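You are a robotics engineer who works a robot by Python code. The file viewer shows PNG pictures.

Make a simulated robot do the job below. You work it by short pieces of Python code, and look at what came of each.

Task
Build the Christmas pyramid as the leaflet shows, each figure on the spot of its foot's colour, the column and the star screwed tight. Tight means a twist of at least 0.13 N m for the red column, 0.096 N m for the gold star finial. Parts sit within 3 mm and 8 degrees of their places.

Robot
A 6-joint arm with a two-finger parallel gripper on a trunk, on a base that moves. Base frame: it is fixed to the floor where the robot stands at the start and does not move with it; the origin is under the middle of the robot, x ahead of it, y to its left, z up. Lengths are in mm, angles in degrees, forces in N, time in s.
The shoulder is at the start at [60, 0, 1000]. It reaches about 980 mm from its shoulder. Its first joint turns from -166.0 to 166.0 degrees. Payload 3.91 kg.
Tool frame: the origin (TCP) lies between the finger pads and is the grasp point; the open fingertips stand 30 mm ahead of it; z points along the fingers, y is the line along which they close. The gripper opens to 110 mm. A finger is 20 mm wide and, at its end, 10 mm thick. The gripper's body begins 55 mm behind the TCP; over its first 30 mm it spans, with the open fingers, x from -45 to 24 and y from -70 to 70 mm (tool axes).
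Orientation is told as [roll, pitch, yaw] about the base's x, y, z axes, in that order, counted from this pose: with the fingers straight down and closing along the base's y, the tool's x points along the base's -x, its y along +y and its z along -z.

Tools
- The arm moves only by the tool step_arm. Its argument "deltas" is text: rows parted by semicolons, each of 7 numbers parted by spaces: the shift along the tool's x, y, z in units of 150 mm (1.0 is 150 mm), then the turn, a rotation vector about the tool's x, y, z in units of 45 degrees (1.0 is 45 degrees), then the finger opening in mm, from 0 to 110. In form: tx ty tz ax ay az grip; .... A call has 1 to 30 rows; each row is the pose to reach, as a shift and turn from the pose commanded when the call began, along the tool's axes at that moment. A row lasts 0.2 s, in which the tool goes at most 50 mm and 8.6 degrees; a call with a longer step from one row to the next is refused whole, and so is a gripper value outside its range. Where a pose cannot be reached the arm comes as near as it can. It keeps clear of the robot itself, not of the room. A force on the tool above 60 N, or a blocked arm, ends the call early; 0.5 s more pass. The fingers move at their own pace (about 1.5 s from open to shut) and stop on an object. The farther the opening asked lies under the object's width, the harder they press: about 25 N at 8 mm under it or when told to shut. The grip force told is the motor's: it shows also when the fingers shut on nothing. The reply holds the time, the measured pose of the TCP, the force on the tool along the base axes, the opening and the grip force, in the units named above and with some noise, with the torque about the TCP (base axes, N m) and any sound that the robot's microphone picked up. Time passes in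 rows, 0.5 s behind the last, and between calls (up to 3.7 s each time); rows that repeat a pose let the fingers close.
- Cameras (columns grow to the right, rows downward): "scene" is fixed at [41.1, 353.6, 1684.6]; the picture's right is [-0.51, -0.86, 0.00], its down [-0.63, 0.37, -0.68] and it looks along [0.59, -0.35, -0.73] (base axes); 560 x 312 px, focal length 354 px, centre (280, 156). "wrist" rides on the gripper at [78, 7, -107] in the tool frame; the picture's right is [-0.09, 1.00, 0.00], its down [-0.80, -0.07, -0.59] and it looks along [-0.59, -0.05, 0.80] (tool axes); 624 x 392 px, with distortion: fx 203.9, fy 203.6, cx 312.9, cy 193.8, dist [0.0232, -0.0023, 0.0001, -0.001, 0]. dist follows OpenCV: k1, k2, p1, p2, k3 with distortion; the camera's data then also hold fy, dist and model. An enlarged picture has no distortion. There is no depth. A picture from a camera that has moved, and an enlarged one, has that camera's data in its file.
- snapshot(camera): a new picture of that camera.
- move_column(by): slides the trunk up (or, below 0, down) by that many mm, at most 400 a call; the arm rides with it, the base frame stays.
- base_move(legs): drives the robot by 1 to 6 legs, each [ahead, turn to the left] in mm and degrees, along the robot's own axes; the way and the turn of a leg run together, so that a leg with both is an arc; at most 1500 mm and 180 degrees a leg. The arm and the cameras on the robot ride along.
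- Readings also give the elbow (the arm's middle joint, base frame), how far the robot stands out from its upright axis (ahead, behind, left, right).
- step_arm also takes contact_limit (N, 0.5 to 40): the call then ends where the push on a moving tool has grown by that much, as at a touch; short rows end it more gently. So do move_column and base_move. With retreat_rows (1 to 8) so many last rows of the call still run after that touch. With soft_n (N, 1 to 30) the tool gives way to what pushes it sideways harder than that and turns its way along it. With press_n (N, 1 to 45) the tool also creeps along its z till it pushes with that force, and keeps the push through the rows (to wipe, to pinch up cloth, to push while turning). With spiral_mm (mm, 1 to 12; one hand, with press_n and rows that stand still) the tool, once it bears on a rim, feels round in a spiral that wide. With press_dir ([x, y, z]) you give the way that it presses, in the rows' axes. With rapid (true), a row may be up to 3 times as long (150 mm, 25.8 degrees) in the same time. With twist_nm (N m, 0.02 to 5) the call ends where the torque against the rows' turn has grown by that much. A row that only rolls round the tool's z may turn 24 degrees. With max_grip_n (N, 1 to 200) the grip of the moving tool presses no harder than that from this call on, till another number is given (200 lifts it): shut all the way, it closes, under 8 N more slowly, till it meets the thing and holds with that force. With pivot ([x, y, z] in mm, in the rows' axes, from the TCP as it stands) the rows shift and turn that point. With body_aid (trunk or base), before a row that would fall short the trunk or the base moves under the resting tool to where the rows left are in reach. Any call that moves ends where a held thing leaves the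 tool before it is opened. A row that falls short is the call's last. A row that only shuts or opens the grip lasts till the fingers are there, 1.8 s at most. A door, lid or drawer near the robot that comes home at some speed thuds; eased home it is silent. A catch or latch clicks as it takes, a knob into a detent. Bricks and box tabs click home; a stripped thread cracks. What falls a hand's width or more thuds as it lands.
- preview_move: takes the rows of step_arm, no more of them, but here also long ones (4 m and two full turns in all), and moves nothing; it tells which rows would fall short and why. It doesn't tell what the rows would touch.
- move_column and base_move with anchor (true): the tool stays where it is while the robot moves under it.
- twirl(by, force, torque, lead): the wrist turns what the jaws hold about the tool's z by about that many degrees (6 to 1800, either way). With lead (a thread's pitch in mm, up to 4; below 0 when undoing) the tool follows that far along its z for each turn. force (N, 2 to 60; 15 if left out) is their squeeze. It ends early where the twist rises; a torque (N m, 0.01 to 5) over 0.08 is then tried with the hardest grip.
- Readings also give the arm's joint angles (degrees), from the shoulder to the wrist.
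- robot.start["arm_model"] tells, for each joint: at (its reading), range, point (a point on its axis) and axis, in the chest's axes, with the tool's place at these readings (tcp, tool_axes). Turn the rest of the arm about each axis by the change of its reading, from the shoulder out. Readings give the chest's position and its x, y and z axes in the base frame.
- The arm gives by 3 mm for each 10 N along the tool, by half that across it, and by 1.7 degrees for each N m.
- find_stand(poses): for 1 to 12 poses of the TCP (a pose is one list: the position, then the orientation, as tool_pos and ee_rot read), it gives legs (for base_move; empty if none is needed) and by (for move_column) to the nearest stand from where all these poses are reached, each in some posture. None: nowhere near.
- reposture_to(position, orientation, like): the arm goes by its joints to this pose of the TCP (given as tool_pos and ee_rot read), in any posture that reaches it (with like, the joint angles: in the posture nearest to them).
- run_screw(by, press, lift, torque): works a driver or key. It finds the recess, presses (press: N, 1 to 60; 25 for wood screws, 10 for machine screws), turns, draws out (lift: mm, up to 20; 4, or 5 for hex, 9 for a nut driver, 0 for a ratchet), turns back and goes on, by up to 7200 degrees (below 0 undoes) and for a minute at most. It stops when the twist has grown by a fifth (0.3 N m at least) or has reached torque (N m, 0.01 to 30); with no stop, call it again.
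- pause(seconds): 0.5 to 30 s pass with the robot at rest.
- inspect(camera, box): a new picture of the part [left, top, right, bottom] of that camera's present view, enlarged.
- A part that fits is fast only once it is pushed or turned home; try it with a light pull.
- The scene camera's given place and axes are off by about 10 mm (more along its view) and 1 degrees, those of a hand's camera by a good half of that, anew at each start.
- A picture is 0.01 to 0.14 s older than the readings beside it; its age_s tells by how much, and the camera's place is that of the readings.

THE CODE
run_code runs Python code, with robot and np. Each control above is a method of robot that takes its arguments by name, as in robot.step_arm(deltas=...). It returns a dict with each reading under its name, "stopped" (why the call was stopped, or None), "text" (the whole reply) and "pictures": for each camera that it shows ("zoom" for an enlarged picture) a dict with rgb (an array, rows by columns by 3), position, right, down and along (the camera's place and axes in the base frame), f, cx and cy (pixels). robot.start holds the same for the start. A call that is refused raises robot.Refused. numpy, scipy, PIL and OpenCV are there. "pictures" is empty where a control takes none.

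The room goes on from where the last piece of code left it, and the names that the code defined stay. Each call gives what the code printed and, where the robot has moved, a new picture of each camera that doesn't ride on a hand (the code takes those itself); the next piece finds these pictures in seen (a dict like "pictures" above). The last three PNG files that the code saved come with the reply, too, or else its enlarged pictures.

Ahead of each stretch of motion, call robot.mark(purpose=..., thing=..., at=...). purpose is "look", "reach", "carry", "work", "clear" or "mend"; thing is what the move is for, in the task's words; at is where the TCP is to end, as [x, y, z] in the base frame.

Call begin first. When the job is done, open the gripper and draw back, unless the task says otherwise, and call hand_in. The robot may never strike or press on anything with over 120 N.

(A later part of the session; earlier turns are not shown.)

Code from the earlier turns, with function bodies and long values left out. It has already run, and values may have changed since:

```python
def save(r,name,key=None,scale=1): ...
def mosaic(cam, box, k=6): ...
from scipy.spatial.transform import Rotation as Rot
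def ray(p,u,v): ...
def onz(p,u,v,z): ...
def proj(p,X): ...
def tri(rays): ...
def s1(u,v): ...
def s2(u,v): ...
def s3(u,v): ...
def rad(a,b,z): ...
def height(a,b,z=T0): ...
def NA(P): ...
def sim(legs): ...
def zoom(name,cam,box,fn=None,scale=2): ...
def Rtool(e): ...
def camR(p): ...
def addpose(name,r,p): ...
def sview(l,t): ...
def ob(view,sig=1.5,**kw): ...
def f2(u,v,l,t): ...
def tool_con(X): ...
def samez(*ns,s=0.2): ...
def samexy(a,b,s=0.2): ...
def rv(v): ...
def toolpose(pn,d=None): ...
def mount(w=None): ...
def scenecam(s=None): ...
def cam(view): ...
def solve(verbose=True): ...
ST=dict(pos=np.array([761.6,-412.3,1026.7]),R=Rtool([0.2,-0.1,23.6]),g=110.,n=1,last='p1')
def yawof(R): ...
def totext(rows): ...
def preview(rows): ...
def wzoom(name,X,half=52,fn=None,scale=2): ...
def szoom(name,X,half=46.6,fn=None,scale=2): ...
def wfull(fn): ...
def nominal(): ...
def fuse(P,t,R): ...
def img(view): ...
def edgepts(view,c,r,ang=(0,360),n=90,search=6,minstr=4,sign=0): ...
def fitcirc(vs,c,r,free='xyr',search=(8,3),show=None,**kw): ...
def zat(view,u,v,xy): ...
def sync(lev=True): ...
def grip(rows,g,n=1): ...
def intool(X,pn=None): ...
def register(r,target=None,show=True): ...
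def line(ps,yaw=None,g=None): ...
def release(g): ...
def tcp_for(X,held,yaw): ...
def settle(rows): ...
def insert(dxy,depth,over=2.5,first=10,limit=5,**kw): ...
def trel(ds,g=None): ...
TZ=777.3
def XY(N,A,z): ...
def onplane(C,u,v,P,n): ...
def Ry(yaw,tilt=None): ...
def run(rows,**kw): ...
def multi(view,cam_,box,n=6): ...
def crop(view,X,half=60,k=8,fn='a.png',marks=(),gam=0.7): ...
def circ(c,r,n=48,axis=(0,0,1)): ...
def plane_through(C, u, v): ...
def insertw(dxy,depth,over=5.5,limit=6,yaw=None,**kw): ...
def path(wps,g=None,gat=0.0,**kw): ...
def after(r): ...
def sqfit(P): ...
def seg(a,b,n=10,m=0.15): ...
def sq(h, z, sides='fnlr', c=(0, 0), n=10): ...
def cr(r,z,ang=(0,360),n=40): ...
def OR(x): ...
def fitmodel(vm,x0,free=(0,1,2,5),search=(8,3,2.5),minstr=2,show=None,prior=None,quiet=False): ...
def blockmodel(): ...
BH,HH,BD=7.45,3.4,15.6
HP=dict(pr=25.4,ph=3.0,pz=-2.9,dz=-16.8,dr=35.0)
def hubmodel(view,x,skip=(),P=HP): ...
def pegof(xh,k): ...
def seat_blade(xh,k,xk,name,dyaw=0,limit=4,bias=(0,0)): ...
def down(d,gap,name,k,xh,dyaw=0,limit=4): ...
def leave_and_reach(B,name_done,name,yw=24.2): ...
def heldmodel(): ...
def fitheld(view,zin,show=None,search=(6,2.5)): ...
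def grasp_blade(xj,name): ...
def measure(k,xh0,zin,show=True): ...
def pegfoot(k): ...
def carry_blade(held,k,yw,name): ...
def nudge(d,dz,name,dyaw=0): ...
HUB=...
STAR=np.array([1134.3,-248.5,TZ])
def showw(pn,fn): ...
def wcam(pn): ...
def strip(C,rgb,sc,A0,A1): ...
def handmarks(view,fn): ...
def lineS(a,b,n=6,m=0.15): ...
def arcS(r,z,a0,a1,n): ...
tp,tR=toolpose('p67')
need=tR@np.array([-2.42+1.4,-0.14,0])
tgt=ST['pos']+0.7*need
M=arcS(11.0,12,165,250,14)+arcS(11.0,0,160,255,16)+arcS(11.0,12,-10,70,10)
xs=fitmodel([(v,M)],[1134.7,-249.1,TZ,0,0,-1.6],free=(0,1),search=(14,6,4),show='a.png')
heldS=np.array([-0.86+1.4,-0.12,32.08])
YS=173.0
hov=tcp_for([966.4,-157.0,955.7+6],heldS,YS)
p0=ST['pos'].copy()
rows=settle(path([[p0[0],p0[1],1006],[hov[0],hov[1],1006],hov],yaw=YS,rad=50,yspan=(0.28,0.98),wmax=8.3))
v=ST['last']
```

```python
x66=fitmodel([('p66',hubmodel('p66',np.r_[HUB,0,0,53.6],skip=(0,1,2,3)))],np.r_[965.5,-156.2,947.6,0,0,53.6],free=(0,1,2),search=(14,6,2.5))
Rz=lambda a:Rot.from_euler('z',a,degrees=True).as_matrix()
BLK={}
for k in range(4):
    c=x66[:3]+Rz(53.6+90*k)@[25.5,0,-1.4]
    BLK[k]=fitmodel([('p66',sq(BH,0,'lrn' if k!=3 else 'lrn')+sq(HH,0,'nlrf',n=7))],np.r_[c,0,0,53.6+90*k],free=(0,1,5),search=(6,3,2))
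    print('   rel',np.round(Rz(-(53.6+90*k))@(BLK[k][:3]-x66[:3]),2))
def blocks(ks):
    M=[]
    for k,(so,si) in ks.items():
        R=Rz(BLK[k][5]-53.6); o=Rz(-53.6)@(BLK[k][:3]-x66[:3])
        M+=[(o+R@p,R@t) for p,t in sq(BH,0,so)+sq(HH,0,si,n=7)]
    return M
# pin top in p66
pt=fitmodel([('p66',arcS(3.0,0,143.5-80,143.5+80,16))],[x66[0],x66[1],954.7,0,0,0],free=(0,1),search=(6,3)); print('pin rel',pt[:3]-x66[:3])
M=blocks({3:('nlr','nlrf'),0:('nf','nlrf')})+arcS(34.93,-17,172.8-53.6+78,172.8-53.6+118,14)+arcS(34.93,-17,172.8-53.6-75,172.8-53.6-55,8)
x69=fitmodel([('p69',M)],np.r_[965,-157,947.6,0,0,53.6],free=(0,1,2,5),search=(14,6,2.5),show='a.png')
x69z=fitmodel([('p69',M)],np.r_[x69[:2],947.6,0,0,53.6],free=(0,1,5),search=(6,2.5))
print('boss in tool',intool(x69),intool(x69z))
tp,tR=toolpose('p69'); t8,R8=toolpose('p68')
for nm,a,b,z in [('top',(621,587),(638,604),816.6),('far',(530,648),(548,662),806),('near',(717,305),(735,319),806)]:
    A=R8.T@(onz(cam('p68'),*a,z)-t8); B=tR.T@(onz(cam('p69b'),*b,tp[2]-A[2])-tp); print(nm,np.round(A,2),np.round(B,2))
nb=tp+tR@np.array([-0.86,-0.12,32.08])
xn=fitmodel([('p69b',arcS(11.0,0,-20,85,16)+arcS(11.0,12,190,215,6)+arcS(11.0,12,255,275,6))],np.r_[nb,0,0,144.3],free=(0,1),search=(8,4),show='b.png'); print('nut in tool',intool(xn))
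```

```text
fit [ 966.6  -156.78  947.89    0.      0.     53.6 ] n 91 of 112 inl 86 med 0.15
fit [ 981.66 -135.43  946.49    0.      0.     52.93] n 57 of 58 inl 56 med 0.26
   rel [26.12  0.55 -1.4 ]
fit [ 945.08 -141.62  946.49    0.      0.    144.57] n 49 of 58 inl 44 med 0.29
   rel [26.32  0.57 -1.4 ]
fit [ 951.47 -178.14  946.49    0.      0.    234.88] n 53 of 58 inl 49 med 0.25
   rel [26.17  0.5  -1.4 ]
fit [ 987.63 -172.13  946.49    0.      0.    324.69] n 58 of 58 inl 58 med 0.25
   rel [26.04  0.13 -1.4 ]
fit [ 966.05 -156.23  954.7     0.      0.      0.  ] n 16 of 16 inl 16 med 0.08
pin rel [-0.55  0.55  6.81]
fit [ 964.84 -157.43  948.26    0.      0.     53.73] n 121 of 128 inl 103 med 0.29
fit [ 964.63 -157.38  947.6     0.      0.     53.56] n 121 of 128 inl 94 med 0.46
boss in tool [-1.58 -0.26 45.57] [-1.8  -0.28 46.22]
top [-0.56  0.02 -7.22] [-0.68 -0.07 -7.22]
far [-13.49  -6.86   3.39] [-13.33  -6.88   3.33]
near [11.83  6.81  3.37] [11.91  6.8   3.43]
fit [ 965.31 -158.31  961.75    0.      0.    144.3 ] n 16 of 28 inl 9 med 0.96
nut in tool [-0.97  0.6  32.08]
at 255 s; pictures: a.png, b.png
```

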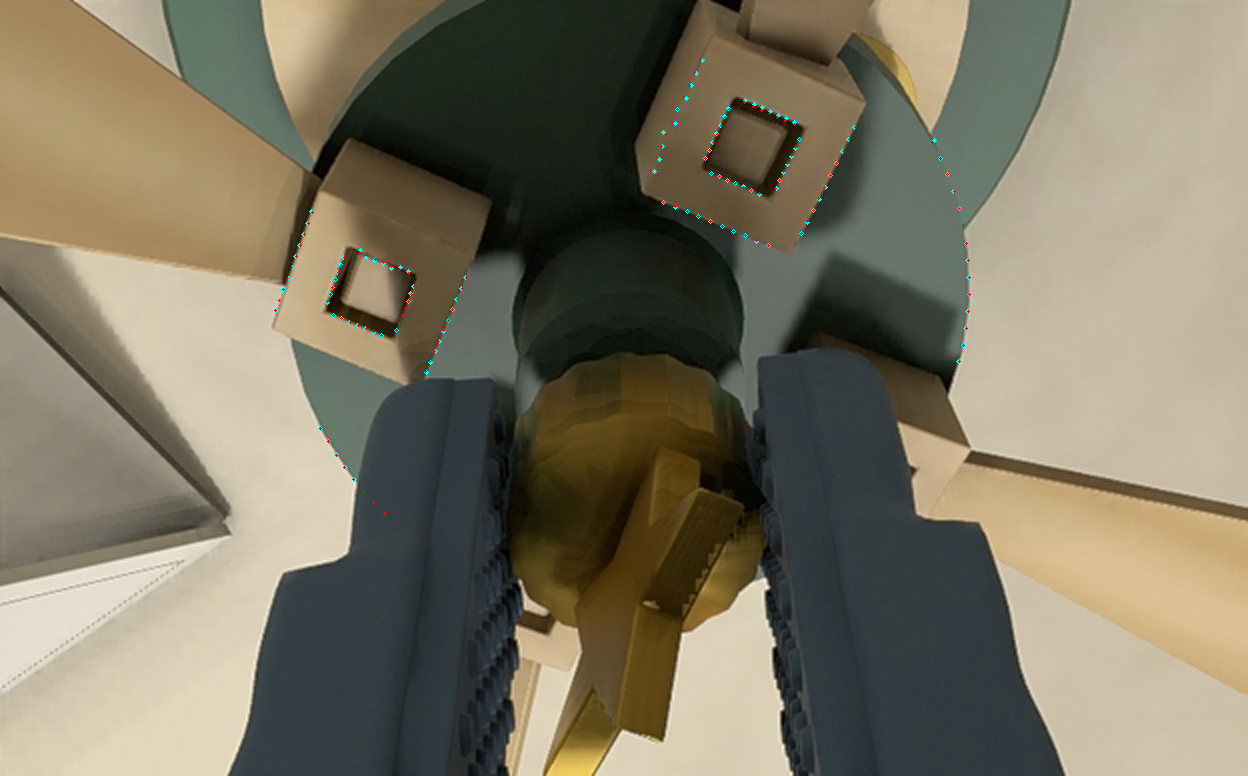

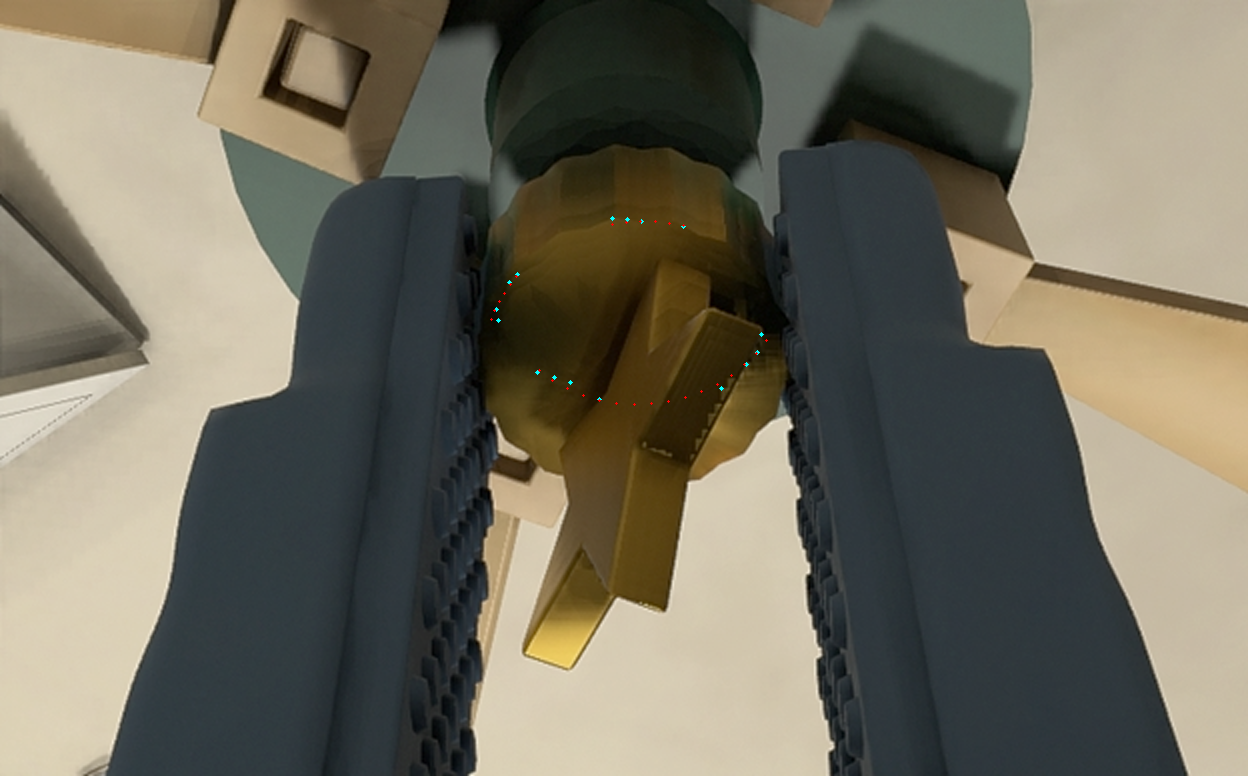

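```python
tp,tR=toolpose('p69'); dxy=tR@np.array([-0.85,-0.25,0])
p0=ST['pos'].copy(); R_=ST['R'].copy(); ST['yaw_next']=ST['yaw']
zs=[1.0,2.2,3.5,4.8]+list(np.arange(6,16.1,1.0))
rows=[(p0+np.r_[dxy[:2]*min(1,(i+1)/2),-z],R_,ST['g']) for i,z in enumerate(zs)]
robot.mark(purpose='carry',thing='gold star finial',at=list(p0+np.r_[dxy[:2],-10.5]))
r=run(rows,contact_limit=4); v=ST['last']; print('down',tp[2]-toolpose(v)[0][2])
wzoom(v,HUB+[0,0,0],72); szoom('s'+v,HUB+[0,0,10],fn='b.png')
x70=fitmodel([(v,M)],x69,free=(0,1,2,5),search=(14,6,2.5),show='a.png'); print('boss in tool',intool(x70))
crop('s'+v,HUB+[0,0,8],half=50,k=11,fn='c.png')
```

```text
p70 t 258.1 pos [966.9, -156.3, 984.6] rot [0.2, 0.2, 172.6] | from cam [ 964.02 -157.21  983.91] [  0.23   0.04 172.8 ] | F [0.7, -1.0, 2.1] M [0.02, 0.02, -0.01] w 20.9 gf 21.6 stopped: stopped in row 11: the force on the tool changed by as much as was asked; the commanded pose now lies on the row's line, as far along as the tool got
    joint angles: [10.2, 30.5, 0.0, 86.8, -0.3, 62.6, -159.3] | joints allow a turn about the tool's z of: [330.0, -10.0] | stopped in row 11: the force on the tool changed by as much as was asked; the commanded pose now lies on the row's line, as far along as the tool got
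down 9.625318497926173
fit [ 965.17 -157.03  947.57    0.      0.     53.58] n 119 of 128 inl 110 med 0.27
boss in tool [-0.41  0.26 36.63]
at 258 s; pictures: scene, b.png, a.png, c.png
```

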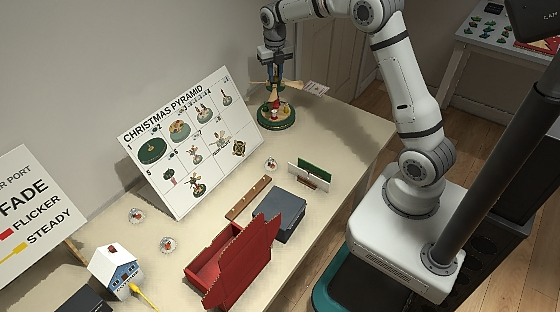

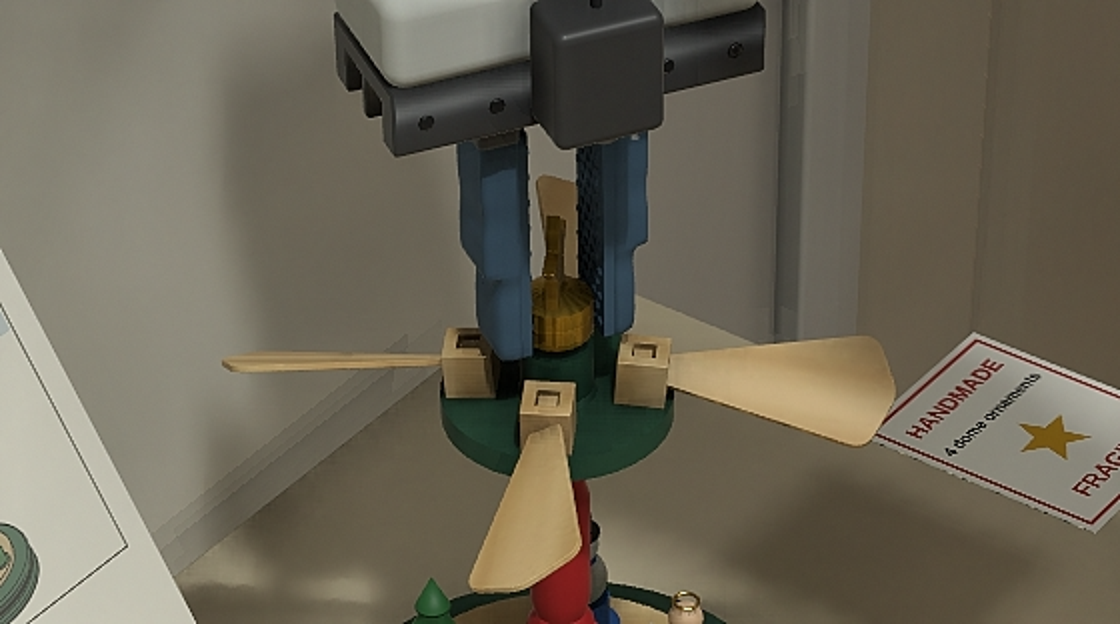

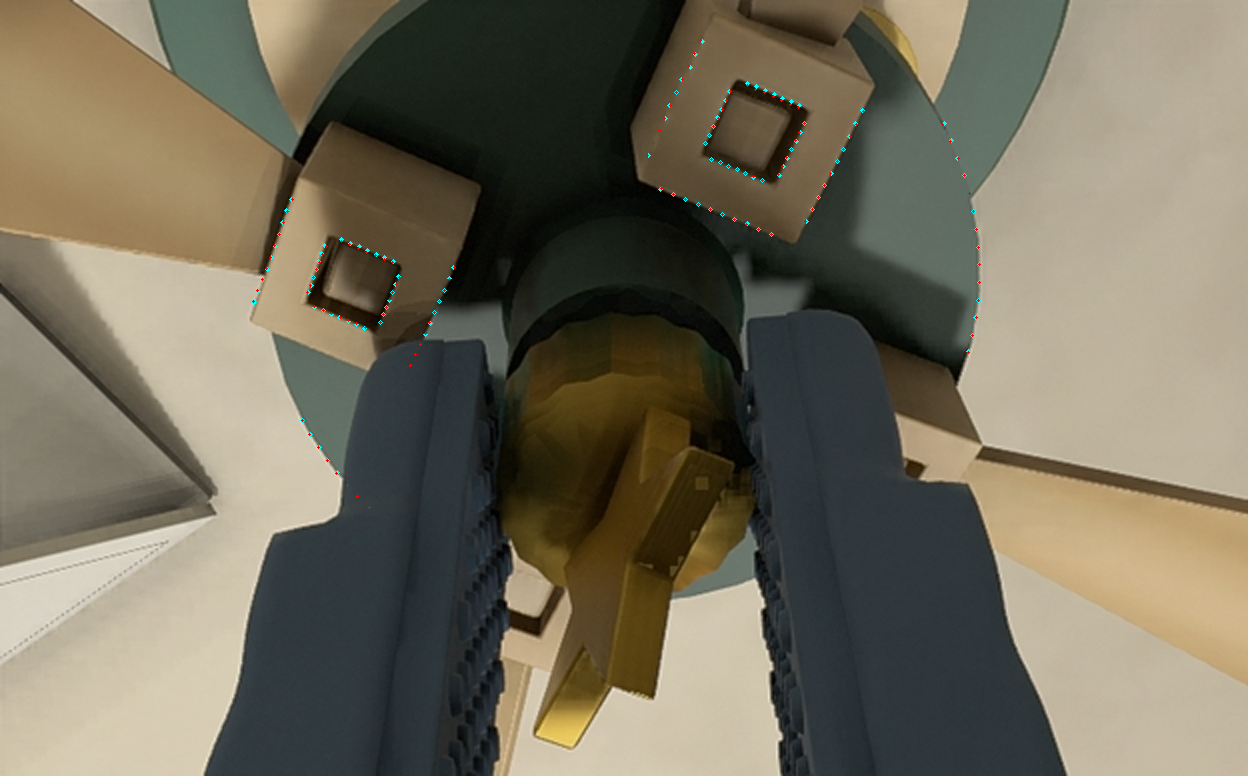

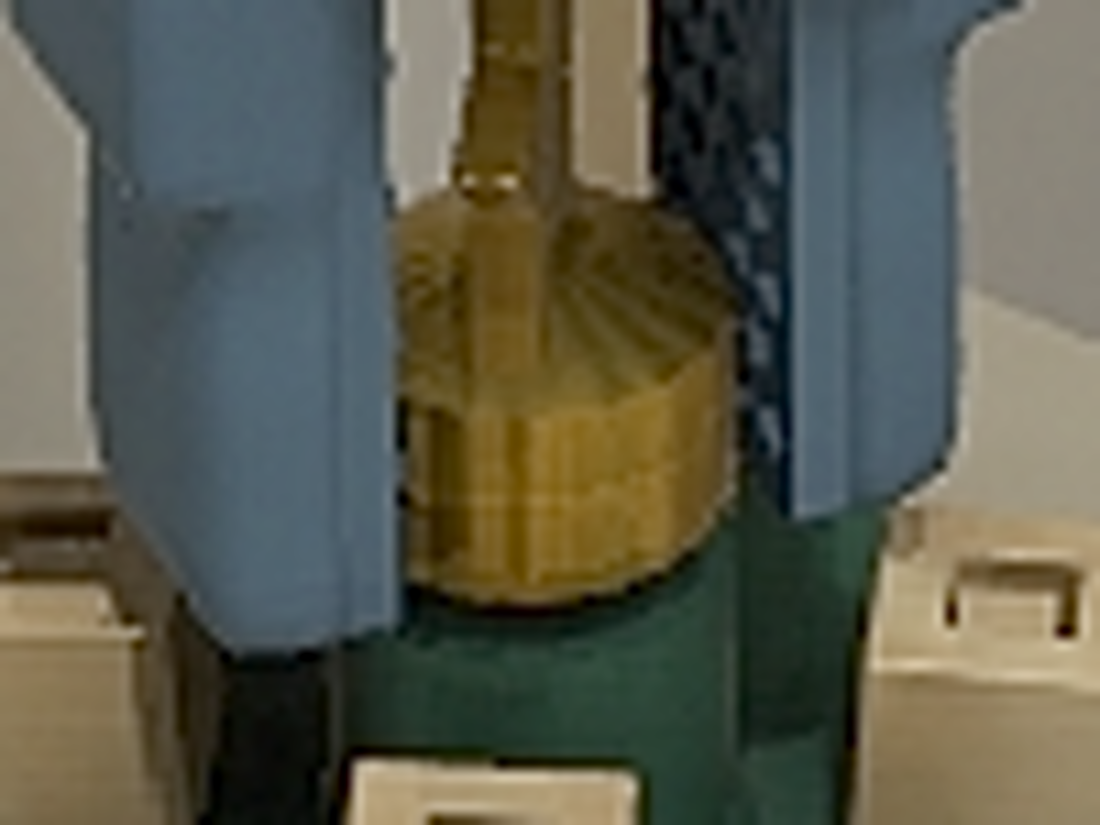

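```python
def rollrows(angs,g,lead=0.0): return '; '.join('0 0 %.5f 0 0 %.5f %.1f'%(lead*a/360/150,a/45,g) for a in angs)
def ramp(T,w):
    n=int(np.ceil(abs(T)/w))+1; st=np.ones(n); st[0]=st[-1]=0.5; return list(np.cumsum(st)/st.sum()*T)
def look(r):
    after(r); v=ST['last']; wzoom(v,HUB+[0,0,0],72,fn='a.png'); szoom('s'+v,HUB+[0,0,10],fn='b.png'); crop('s'+v,HUB+[0,0,14],half=64,k=9,fn='c.png')
robot.mark(purpose='work',thing='gold star finial',at=[966,-157,981])
a=ramp(324,12); print(len(a))
r=robot.step_arm(deltas=rollrows(a,12),press_n=3,twist_nm=0.06)
look(r)
```

```text
28
p71 t 264.1 pos [965.8, -156.6, 983.3] rot [0.0, -0.2, -151.3] | from cam [ 963.3  -156.36  982.98] [  -0.05   -0.28 -151.16] | F [0.3, 1.3, 0.1] M [0.03, -0.04, 0.04] w 20.9 gf 22.1 stopped: None
    joint angles: [10.3, 30.7, 0.0, 86.6, -0.1, 62.9, 164.5] | joints allow a turn about the tool's z of: [0.0, -330.0]
at 264 s; pictures: scene, a.png, b.png, c.png
```

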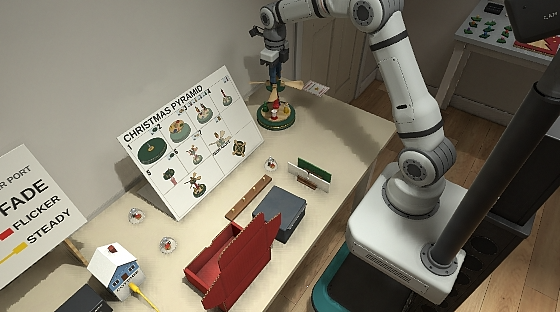

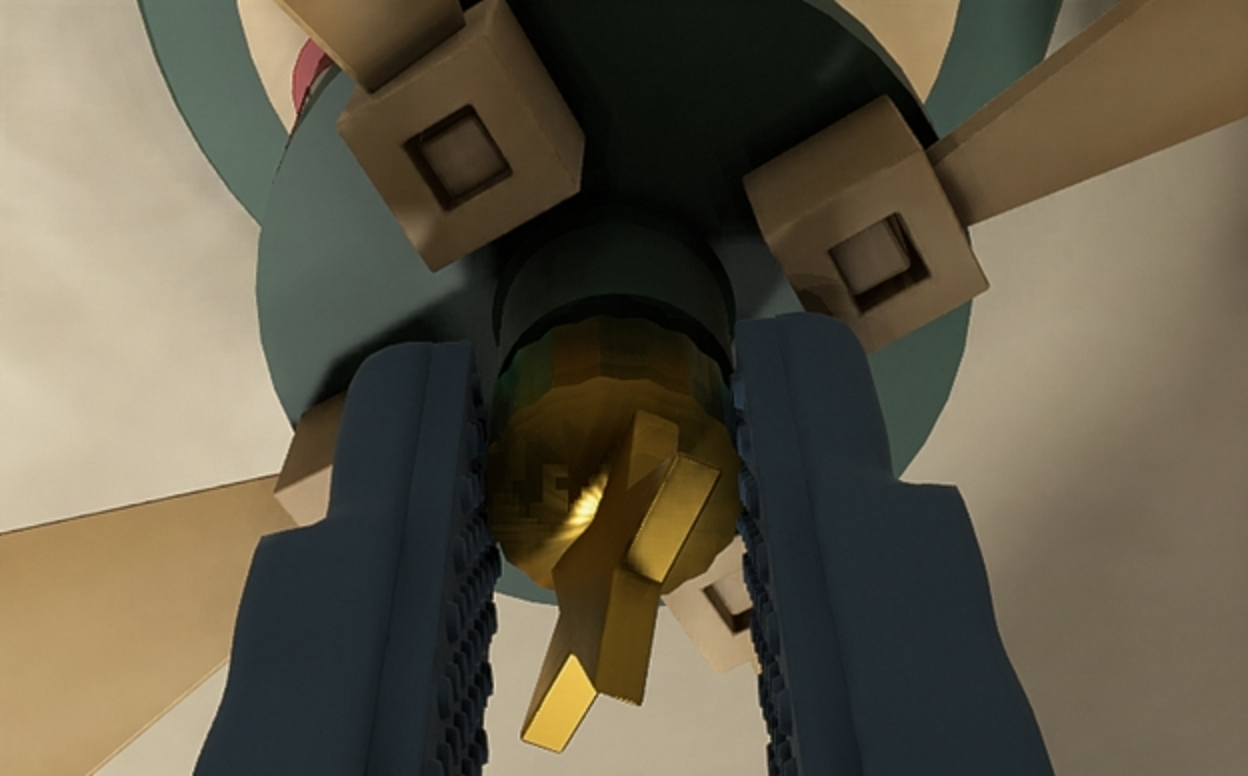

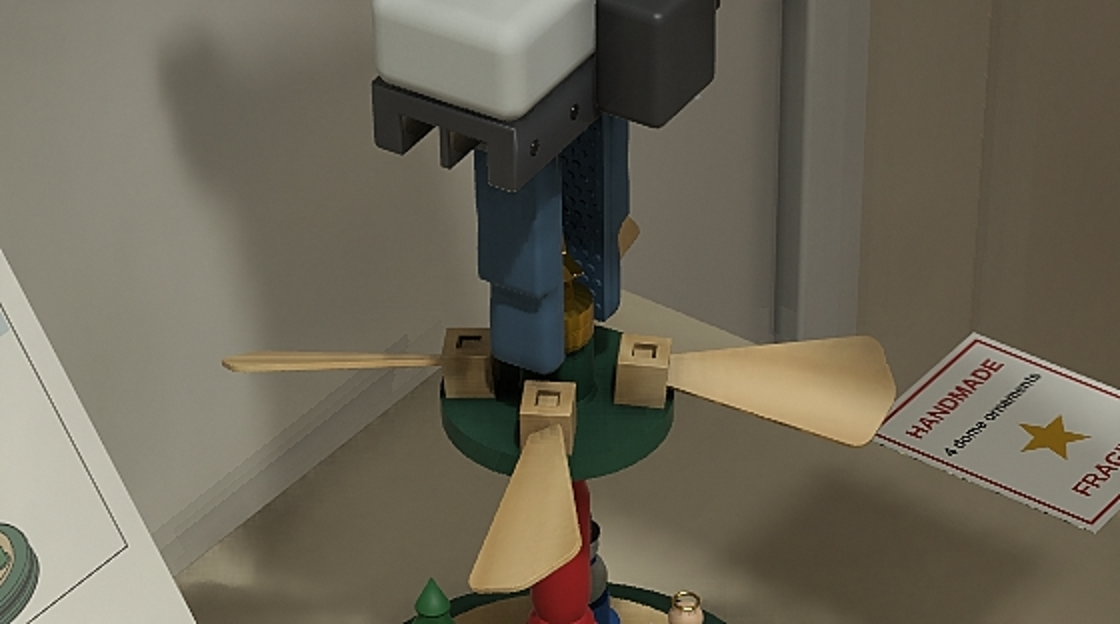

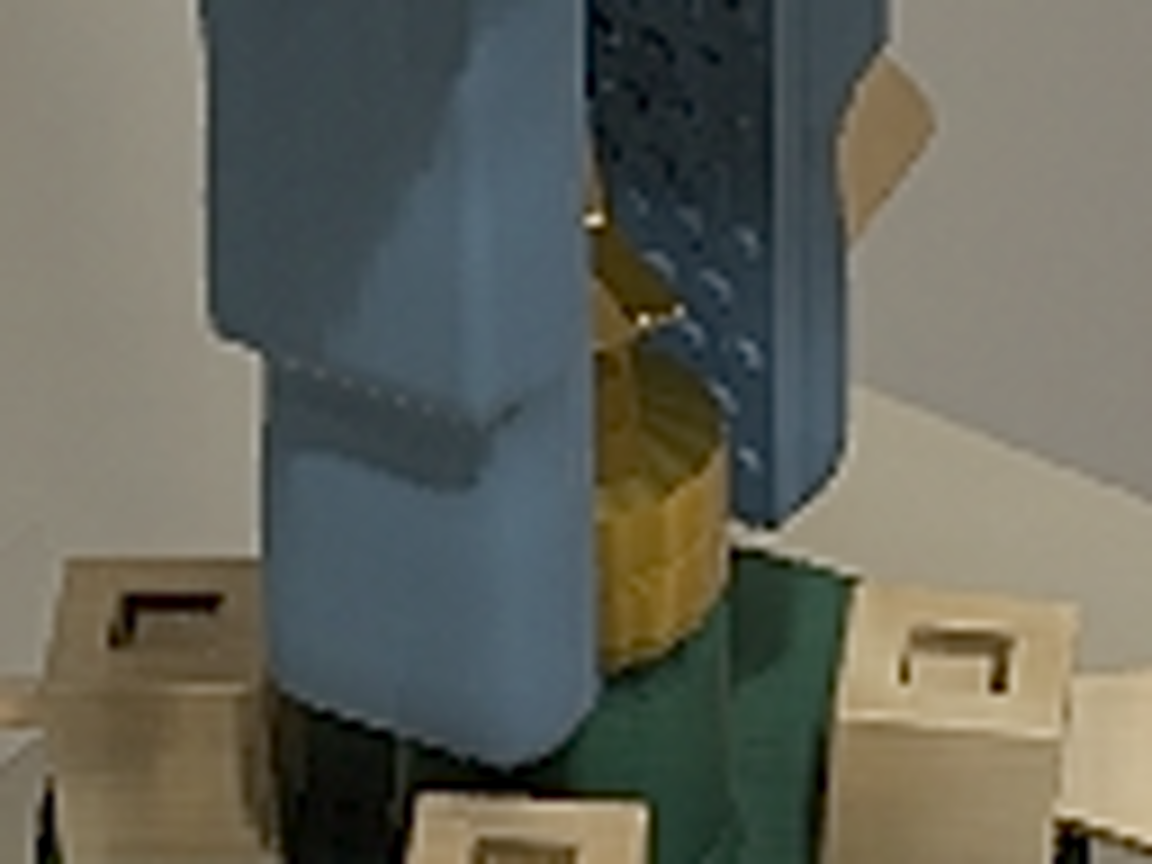

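```python
def regrip(back,**kw):
    a=ramp(-back,23.5)
    txt='0 0 0 0 0 0 38; '+rollrows(a+[a[-1]],38)+'; '+rollrows([a[-1]],12)
    return robot.step_arm(deltas=txt,**kw)
def blocksfit(v,x0,show=None):
    yw=yawof(toolpose(v)[1])[2]; az=(yw+180)%360
    ks={k:('nlr','nlrf') for k in range(4) if abs((53.6+90*k-az+180)%360-180)<65}
    Mm=blocks(ks)+arcS(34.93,-17,yw-53.6+55,yw-53.6+118,20)+arcS(34.93,-17,yw-53.6-118,yw-53.6-55,20)
    x=fitmodel([(v,Mm)],x0,free=(0,1,2,5),search=(14,6,2.5),show=show); print('boss in tool',intool(x,v)); return x
blocksfit('p71',x70)
robot.mark(purpose='work',thing='gold star finial',at=[966,-157,982])
r=regrip(328); after(r); v=ST['last']; wzoom(v,HUB+[0,0,0],72); blocksfit(v,x70,show='d.png')
assert not r['stopped'] and 19.5<r['gripper_width']<22.5
r=robot.step_arm(deltas=rollrows(ramp(328,12),12),press_n=3,twist_nm=0.06)
after(r); v=ST['last']; wzoom(v,HUB+[0,0,0],72); szoom('s'+v,HUB+[0,0,10],fn='b.png'); blocksfit(v,x70,show='a.png')
```

```text
fit [ 964.07 -157.2   947.39    0.      0.     53.5 ] n 88 of 98 inl 79 med 0.33
boss in tool [-0.66  0.44 35.72]
p72 t 268.8 pos [965.6, -156.7, 981.9] rot [0.1, 0.1, 177.0] | from cam [ 965.25 -155.93  982.12] [  0.13   0.05 176.96] | F [-0.3, -0.3, 1.1] M [0.01, 0.0, 0.01] w 20.8 gf 22.7 stopped: None
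    mean force: [0.0, 0.17, 0.11] | joint angles: [10.3, 30.7, 0.0, 86.8, -0.2, 62.5, -163.6] | joints allow a turn about the tool's z of: [330.0, 0.0]
fit [ 964.39 -156.62  947.13    0.      0.     53.62] n 141 of 156 inl 127 med 0.37
boss in tool [-1.09  0.29 34.86]
p73 t 274.9 pos [967.5, -156.4, 981.5] rot [-0.1, 0.2, -151.5] | from cam [ 965.73 -156.14  980.7 ] [  -0.02   -0.07 -151.24] | F [0.4, -0.2, 1.9] M [0.02, 0.05, -0.01] w 20.8 gf 22.0 stopped: None
    joint angles: [10.3, 30.8, 0.0, 86.8, 0.2, 62.4, 164.4] | joints allow a turn about the tool's z of: [0.0, -330.0]
fit [ 965.72 -157.17  947.12    0.      0.     53.48] n 89 of 98 inl 74 med 0.37
boss in tool [-1.39  0.53 33.88]
at 275 s; pictures: scene, d.png, b.png, a.png
```

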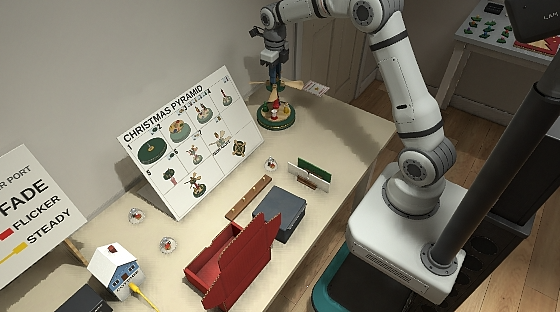

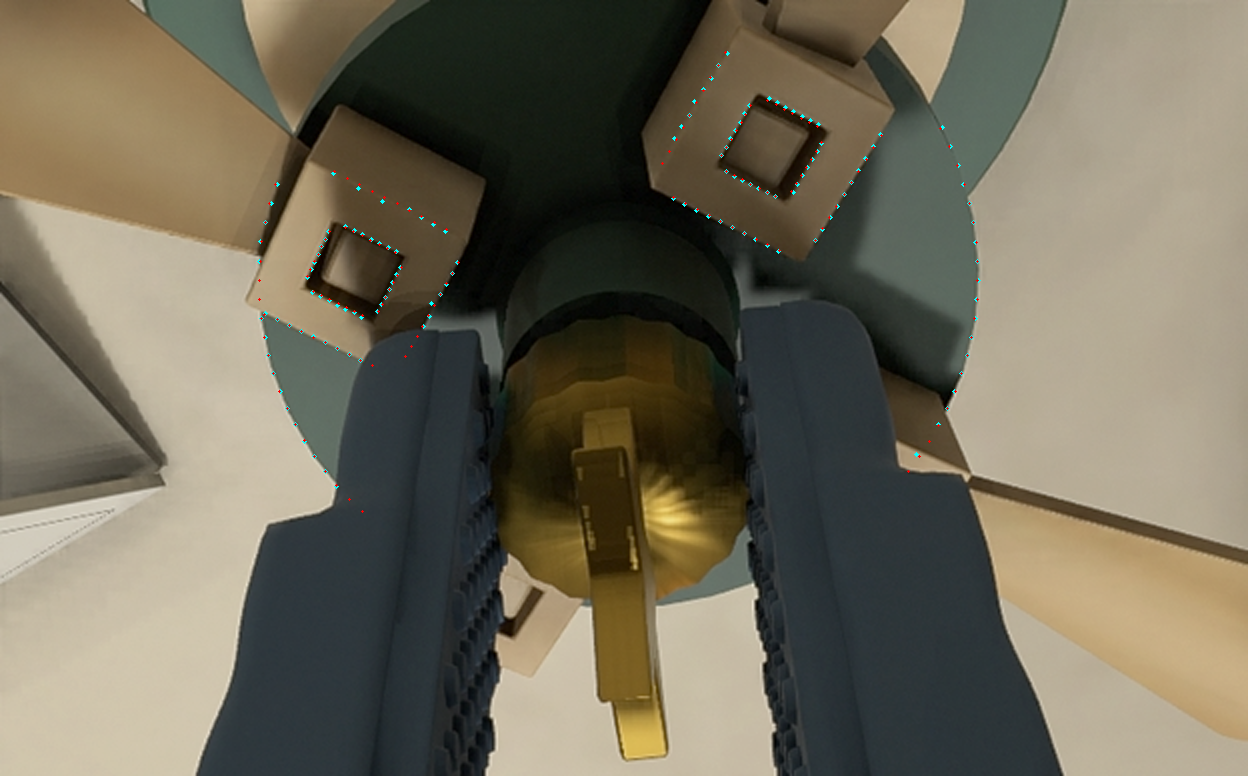

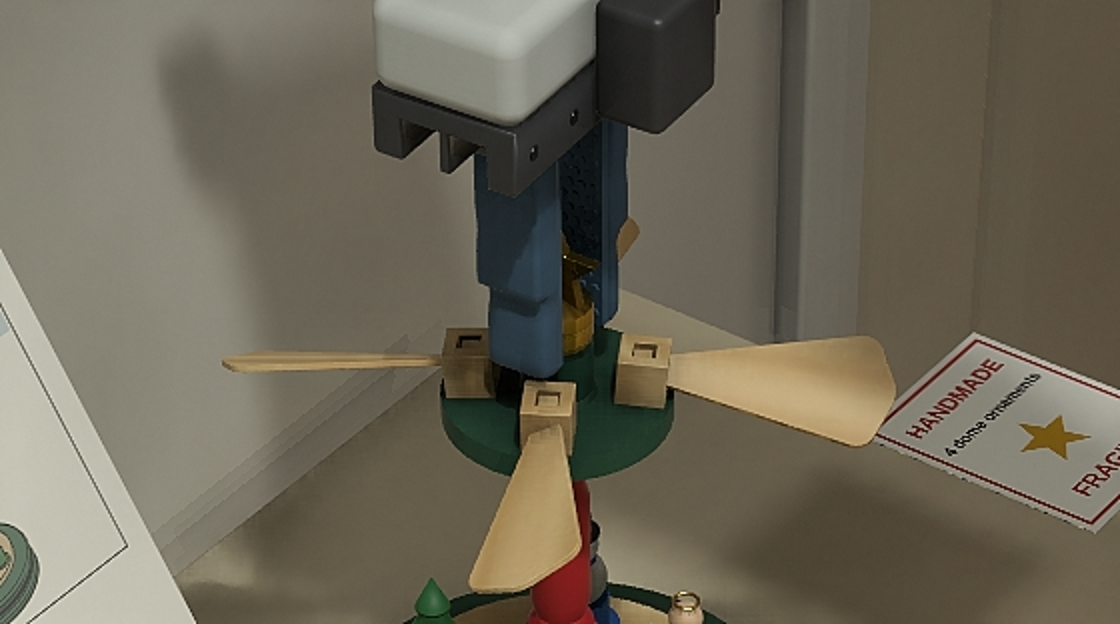

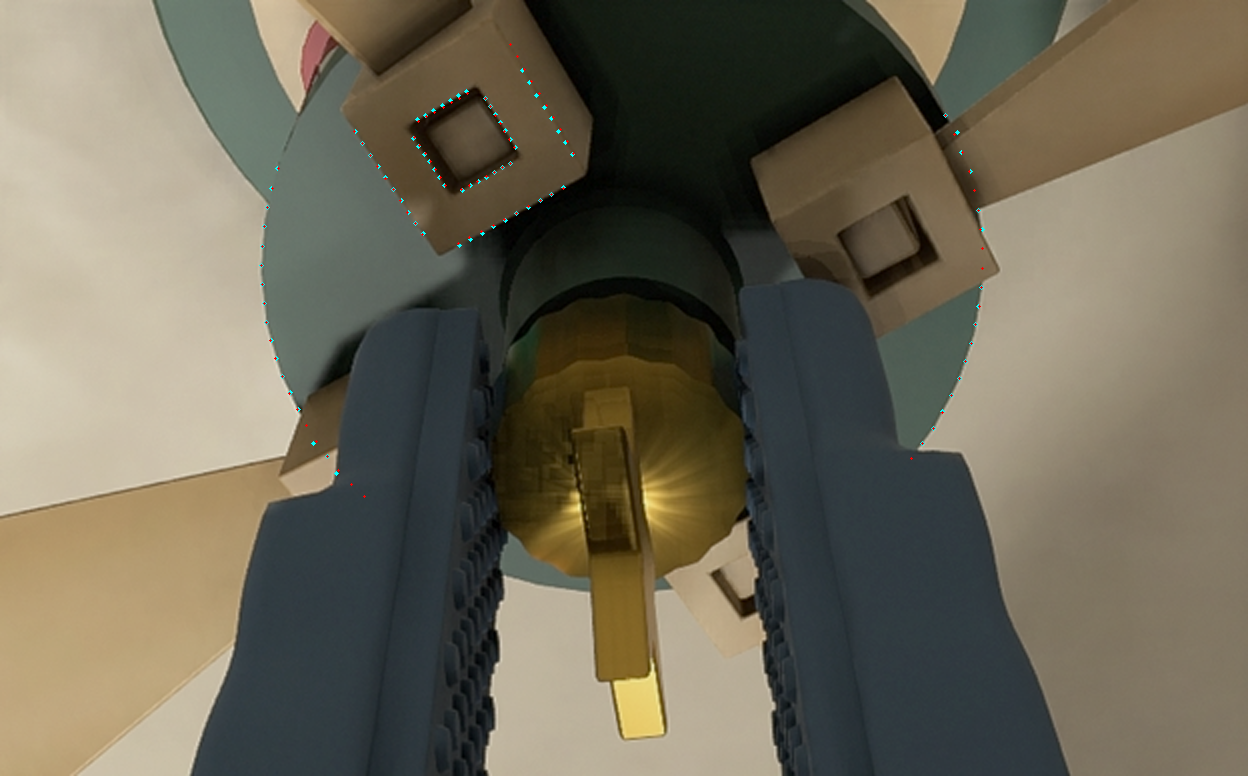

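```python
def regrip(back,lift=1.0,**kw):
    a=[-8.0]+[-8.0+x for x in ramp(-(back-8),23.5)[0:]]
    rr=lambda A,g:'; '.join('0 0 %.5f 0 0 %.5f %.1f'%(-lift/150,x/45,g) for x in A)
    return robot.step_arm(deltas='0 0 0 0 0 0 38; '+rr(a+[a[-1]],38)+'; '+rr([a[-1]],12),**kw)
robot.mark(purpose='work',thing='gold star finial',at=[966,-157,981])
r=regrip(212); after(r); v=ST['last']; wzoom(v,HUB+[0,0,0],72); blocksfit(v,x70,show='d.png')
assert not r['stopped'] and 19.5<r['gripper_width']<22.5
r=robot.step_arm(deltas=rollrows(ramp(212,11),12),press_n=3,twist_nm=0.06)
after(r); v=ST['last']; wzoom(v,HUB+[0,0,0],72); szoom('s'+v,HUB+[0,0,10],fn='b.png'); blocksfit(v,x70,show='a.png')
```

```text
p74 t 279.1 pos [966.1, -156.9, 979.7] rot [-0.1, 0.0, 60.9] | from cam [ 965.59 -155.93  980.49] [-0.11 -0.28 60.99] | F [-0.2, -0.7, 1.7] M [-0.01, -0.01, 0.06] w 20.9 gf 23.0 stopped: None
    mean force: [-0.19, 0.19, 0.02] | joint angles: [10.3, 30.7, 0.0, 87.0, 0.0, 62.1, -47.7] | joints allow a turn about the tool's z of: [220.0, -120.0]
fit [ 966.67 -156.08  947.34    0.      0.     53.65] n 76 of 98 inl 68 med 0.19
boss in tool [-0.75 -0.47 32.67]
p75 t 284.6 pos [965.8, -157.1, 979.2] rot [0.2, 0.1, -132.0] | from cam [ 965.18 -156.39  979.1 ] [   0.18   -0.02 -131.84] | F [-0.5, -0.4, 1.4] M [-0.05, -0.01, -0.01] w 21.0 gf 22.7 stopped: stopped in row 20: the torque grew by the amount asked; the commanded pose is now the measured one
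    joint angles: [10.3, 30.7, 0.0, 87.2, -0.1, 62.0, 145.2] | joints allow a turn about the tool's z of: [20.0, -310.0] | stopped in row 20: the torque grew by the amount asked; the commanded pose is now the measured one
fit [ 965.16 -157.82  946.89    0.      0.     52.66] n 73 of 98 inl 57 med 0.42
boss in tool [-1.11  0.41 32.22]
at 285 s; pictures: scene, d.png, b.png, a.png
```

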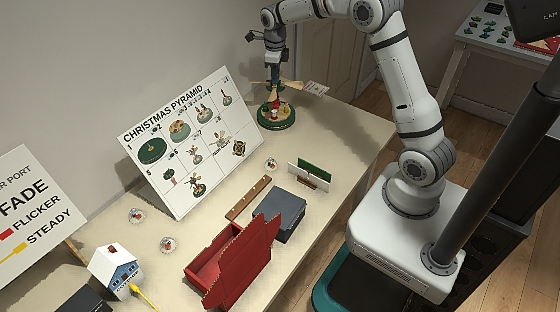

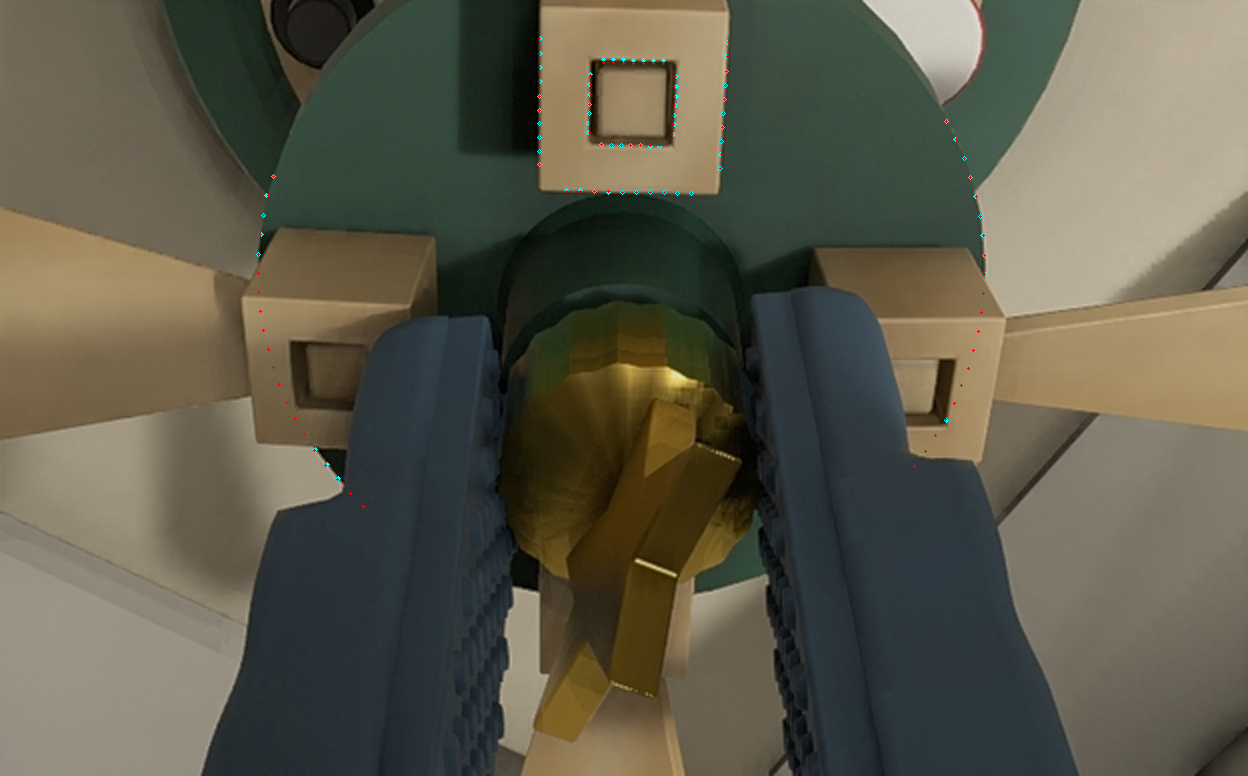

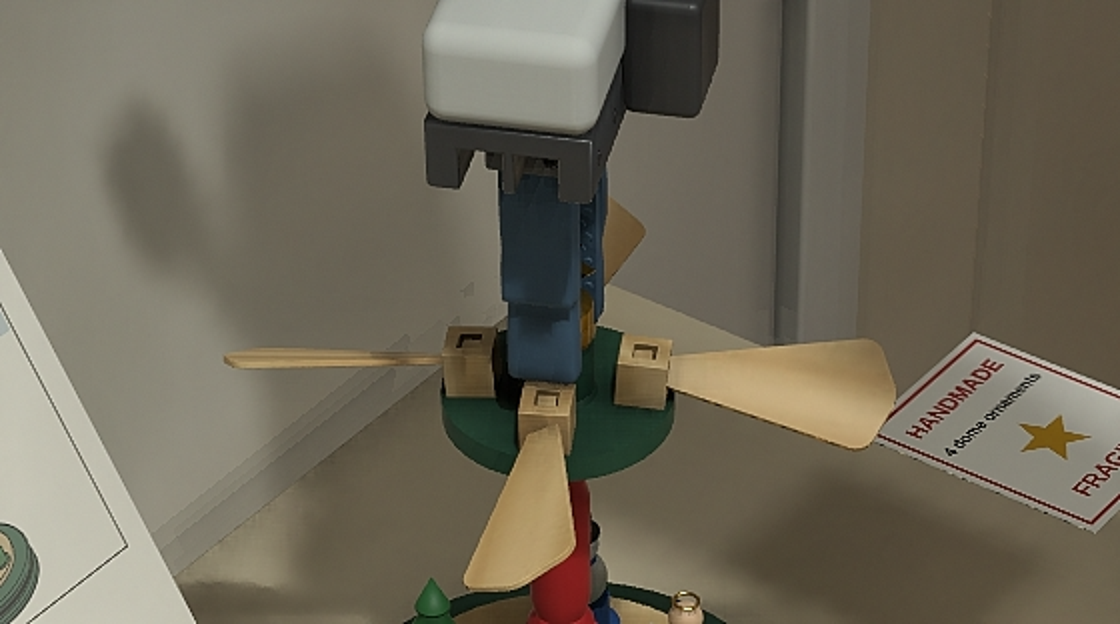

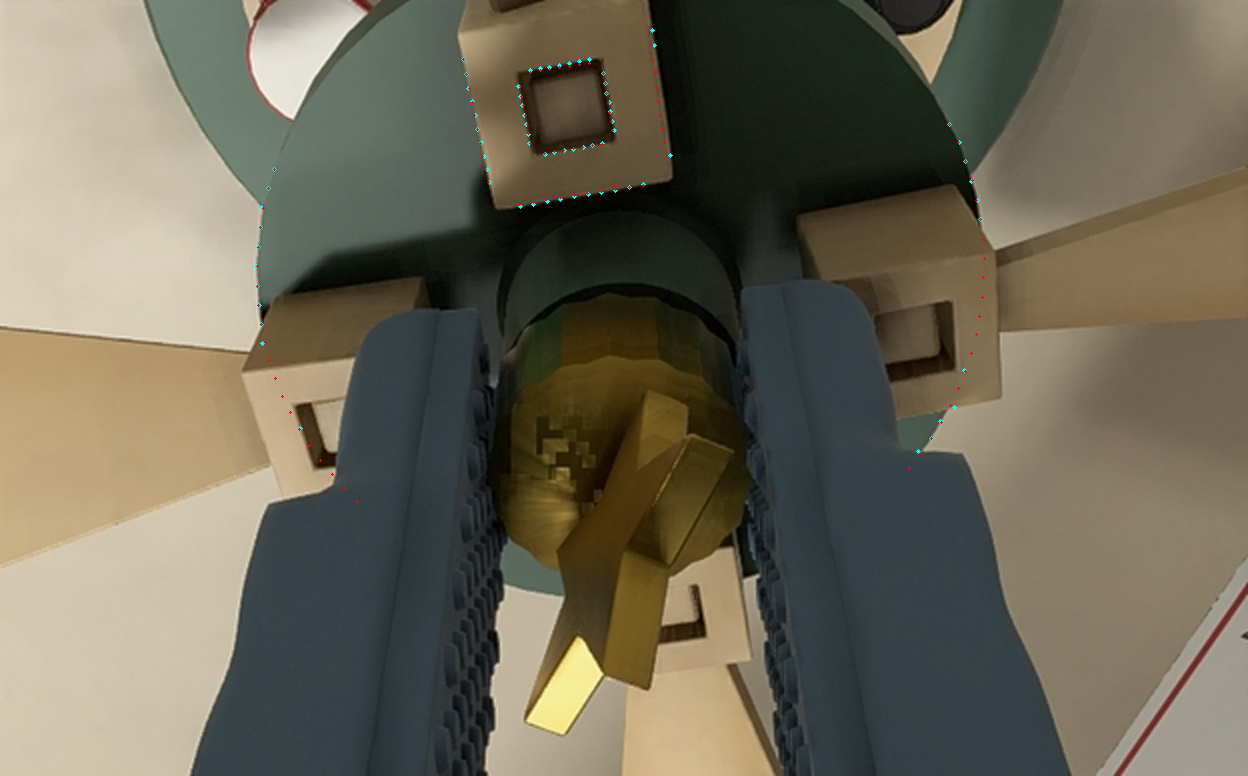

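```python
def torq(n=12):
    T=[]
    for i in range(n):
        s_=robot.snapshot(camera='wrist')
        if 'torque' in s_: T.append(s_['torque'])
    return (np.round(np.mean(T,0),3),np.round(np.std(T,0),3)) if T else None
print('before',torq())
j0=r['joint angles'] if 'joint angles' in r else None; print([k for k in r])
robot.mark(purpose='work',thing='gold star finial',at=[966,-157,979])
r=robot.step_arm(deltas=rollrows(np.arange(1,27)*0.8,12),twist_nm=0.13)
after(r); print('after',torq())
v=ST['last']; wzoom(v,HUB+[0,0,0],72); szoom('s'+v,HUB+[0,0,10],fn='b.png'); blocksfit(v,x70,show='a.png')
```

```text
before None
['stopped', 'text', 'time_s', 'tool_pos', 'ee_rot', 'contact_force', 'torque', 'gripper_width', 'grip_force', 'joint angles', 'elbow', "joints allow a turn about the tool's z of", 'trunk travel left (down, up)', 'robot x, y, heading', 'stands out', 'chest position', 'chest axes', 'stopped in row 20', 'pictures']
p76 t 290.0 pos [965.9, -157.0, 979.2] rot [0.2, 0.1, -152.5] | from cam [ 964.04 -156.69  979.08] [   0.25   -0.08 -152.34] | F [-0.3, 0.3, 0.3] M [-0.01, 0.0, 0.02] w 21.0 gf 23.0 stopped: None
    joint angles: [10.2, 30.7, 0.0, 87.1, -0.2, 62.1, 165.7] | joints allow a turn about the tool's z of: [0.0, -330.0]
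after None
fit [ 964.46 -157.71  946.9     0.      0.     51.69] n 133 of 156 inl 113 med 0.41
boss in tool [-0.95  0.48 32.19]
at 290 s; pictures: scene, b.png, a.png
```

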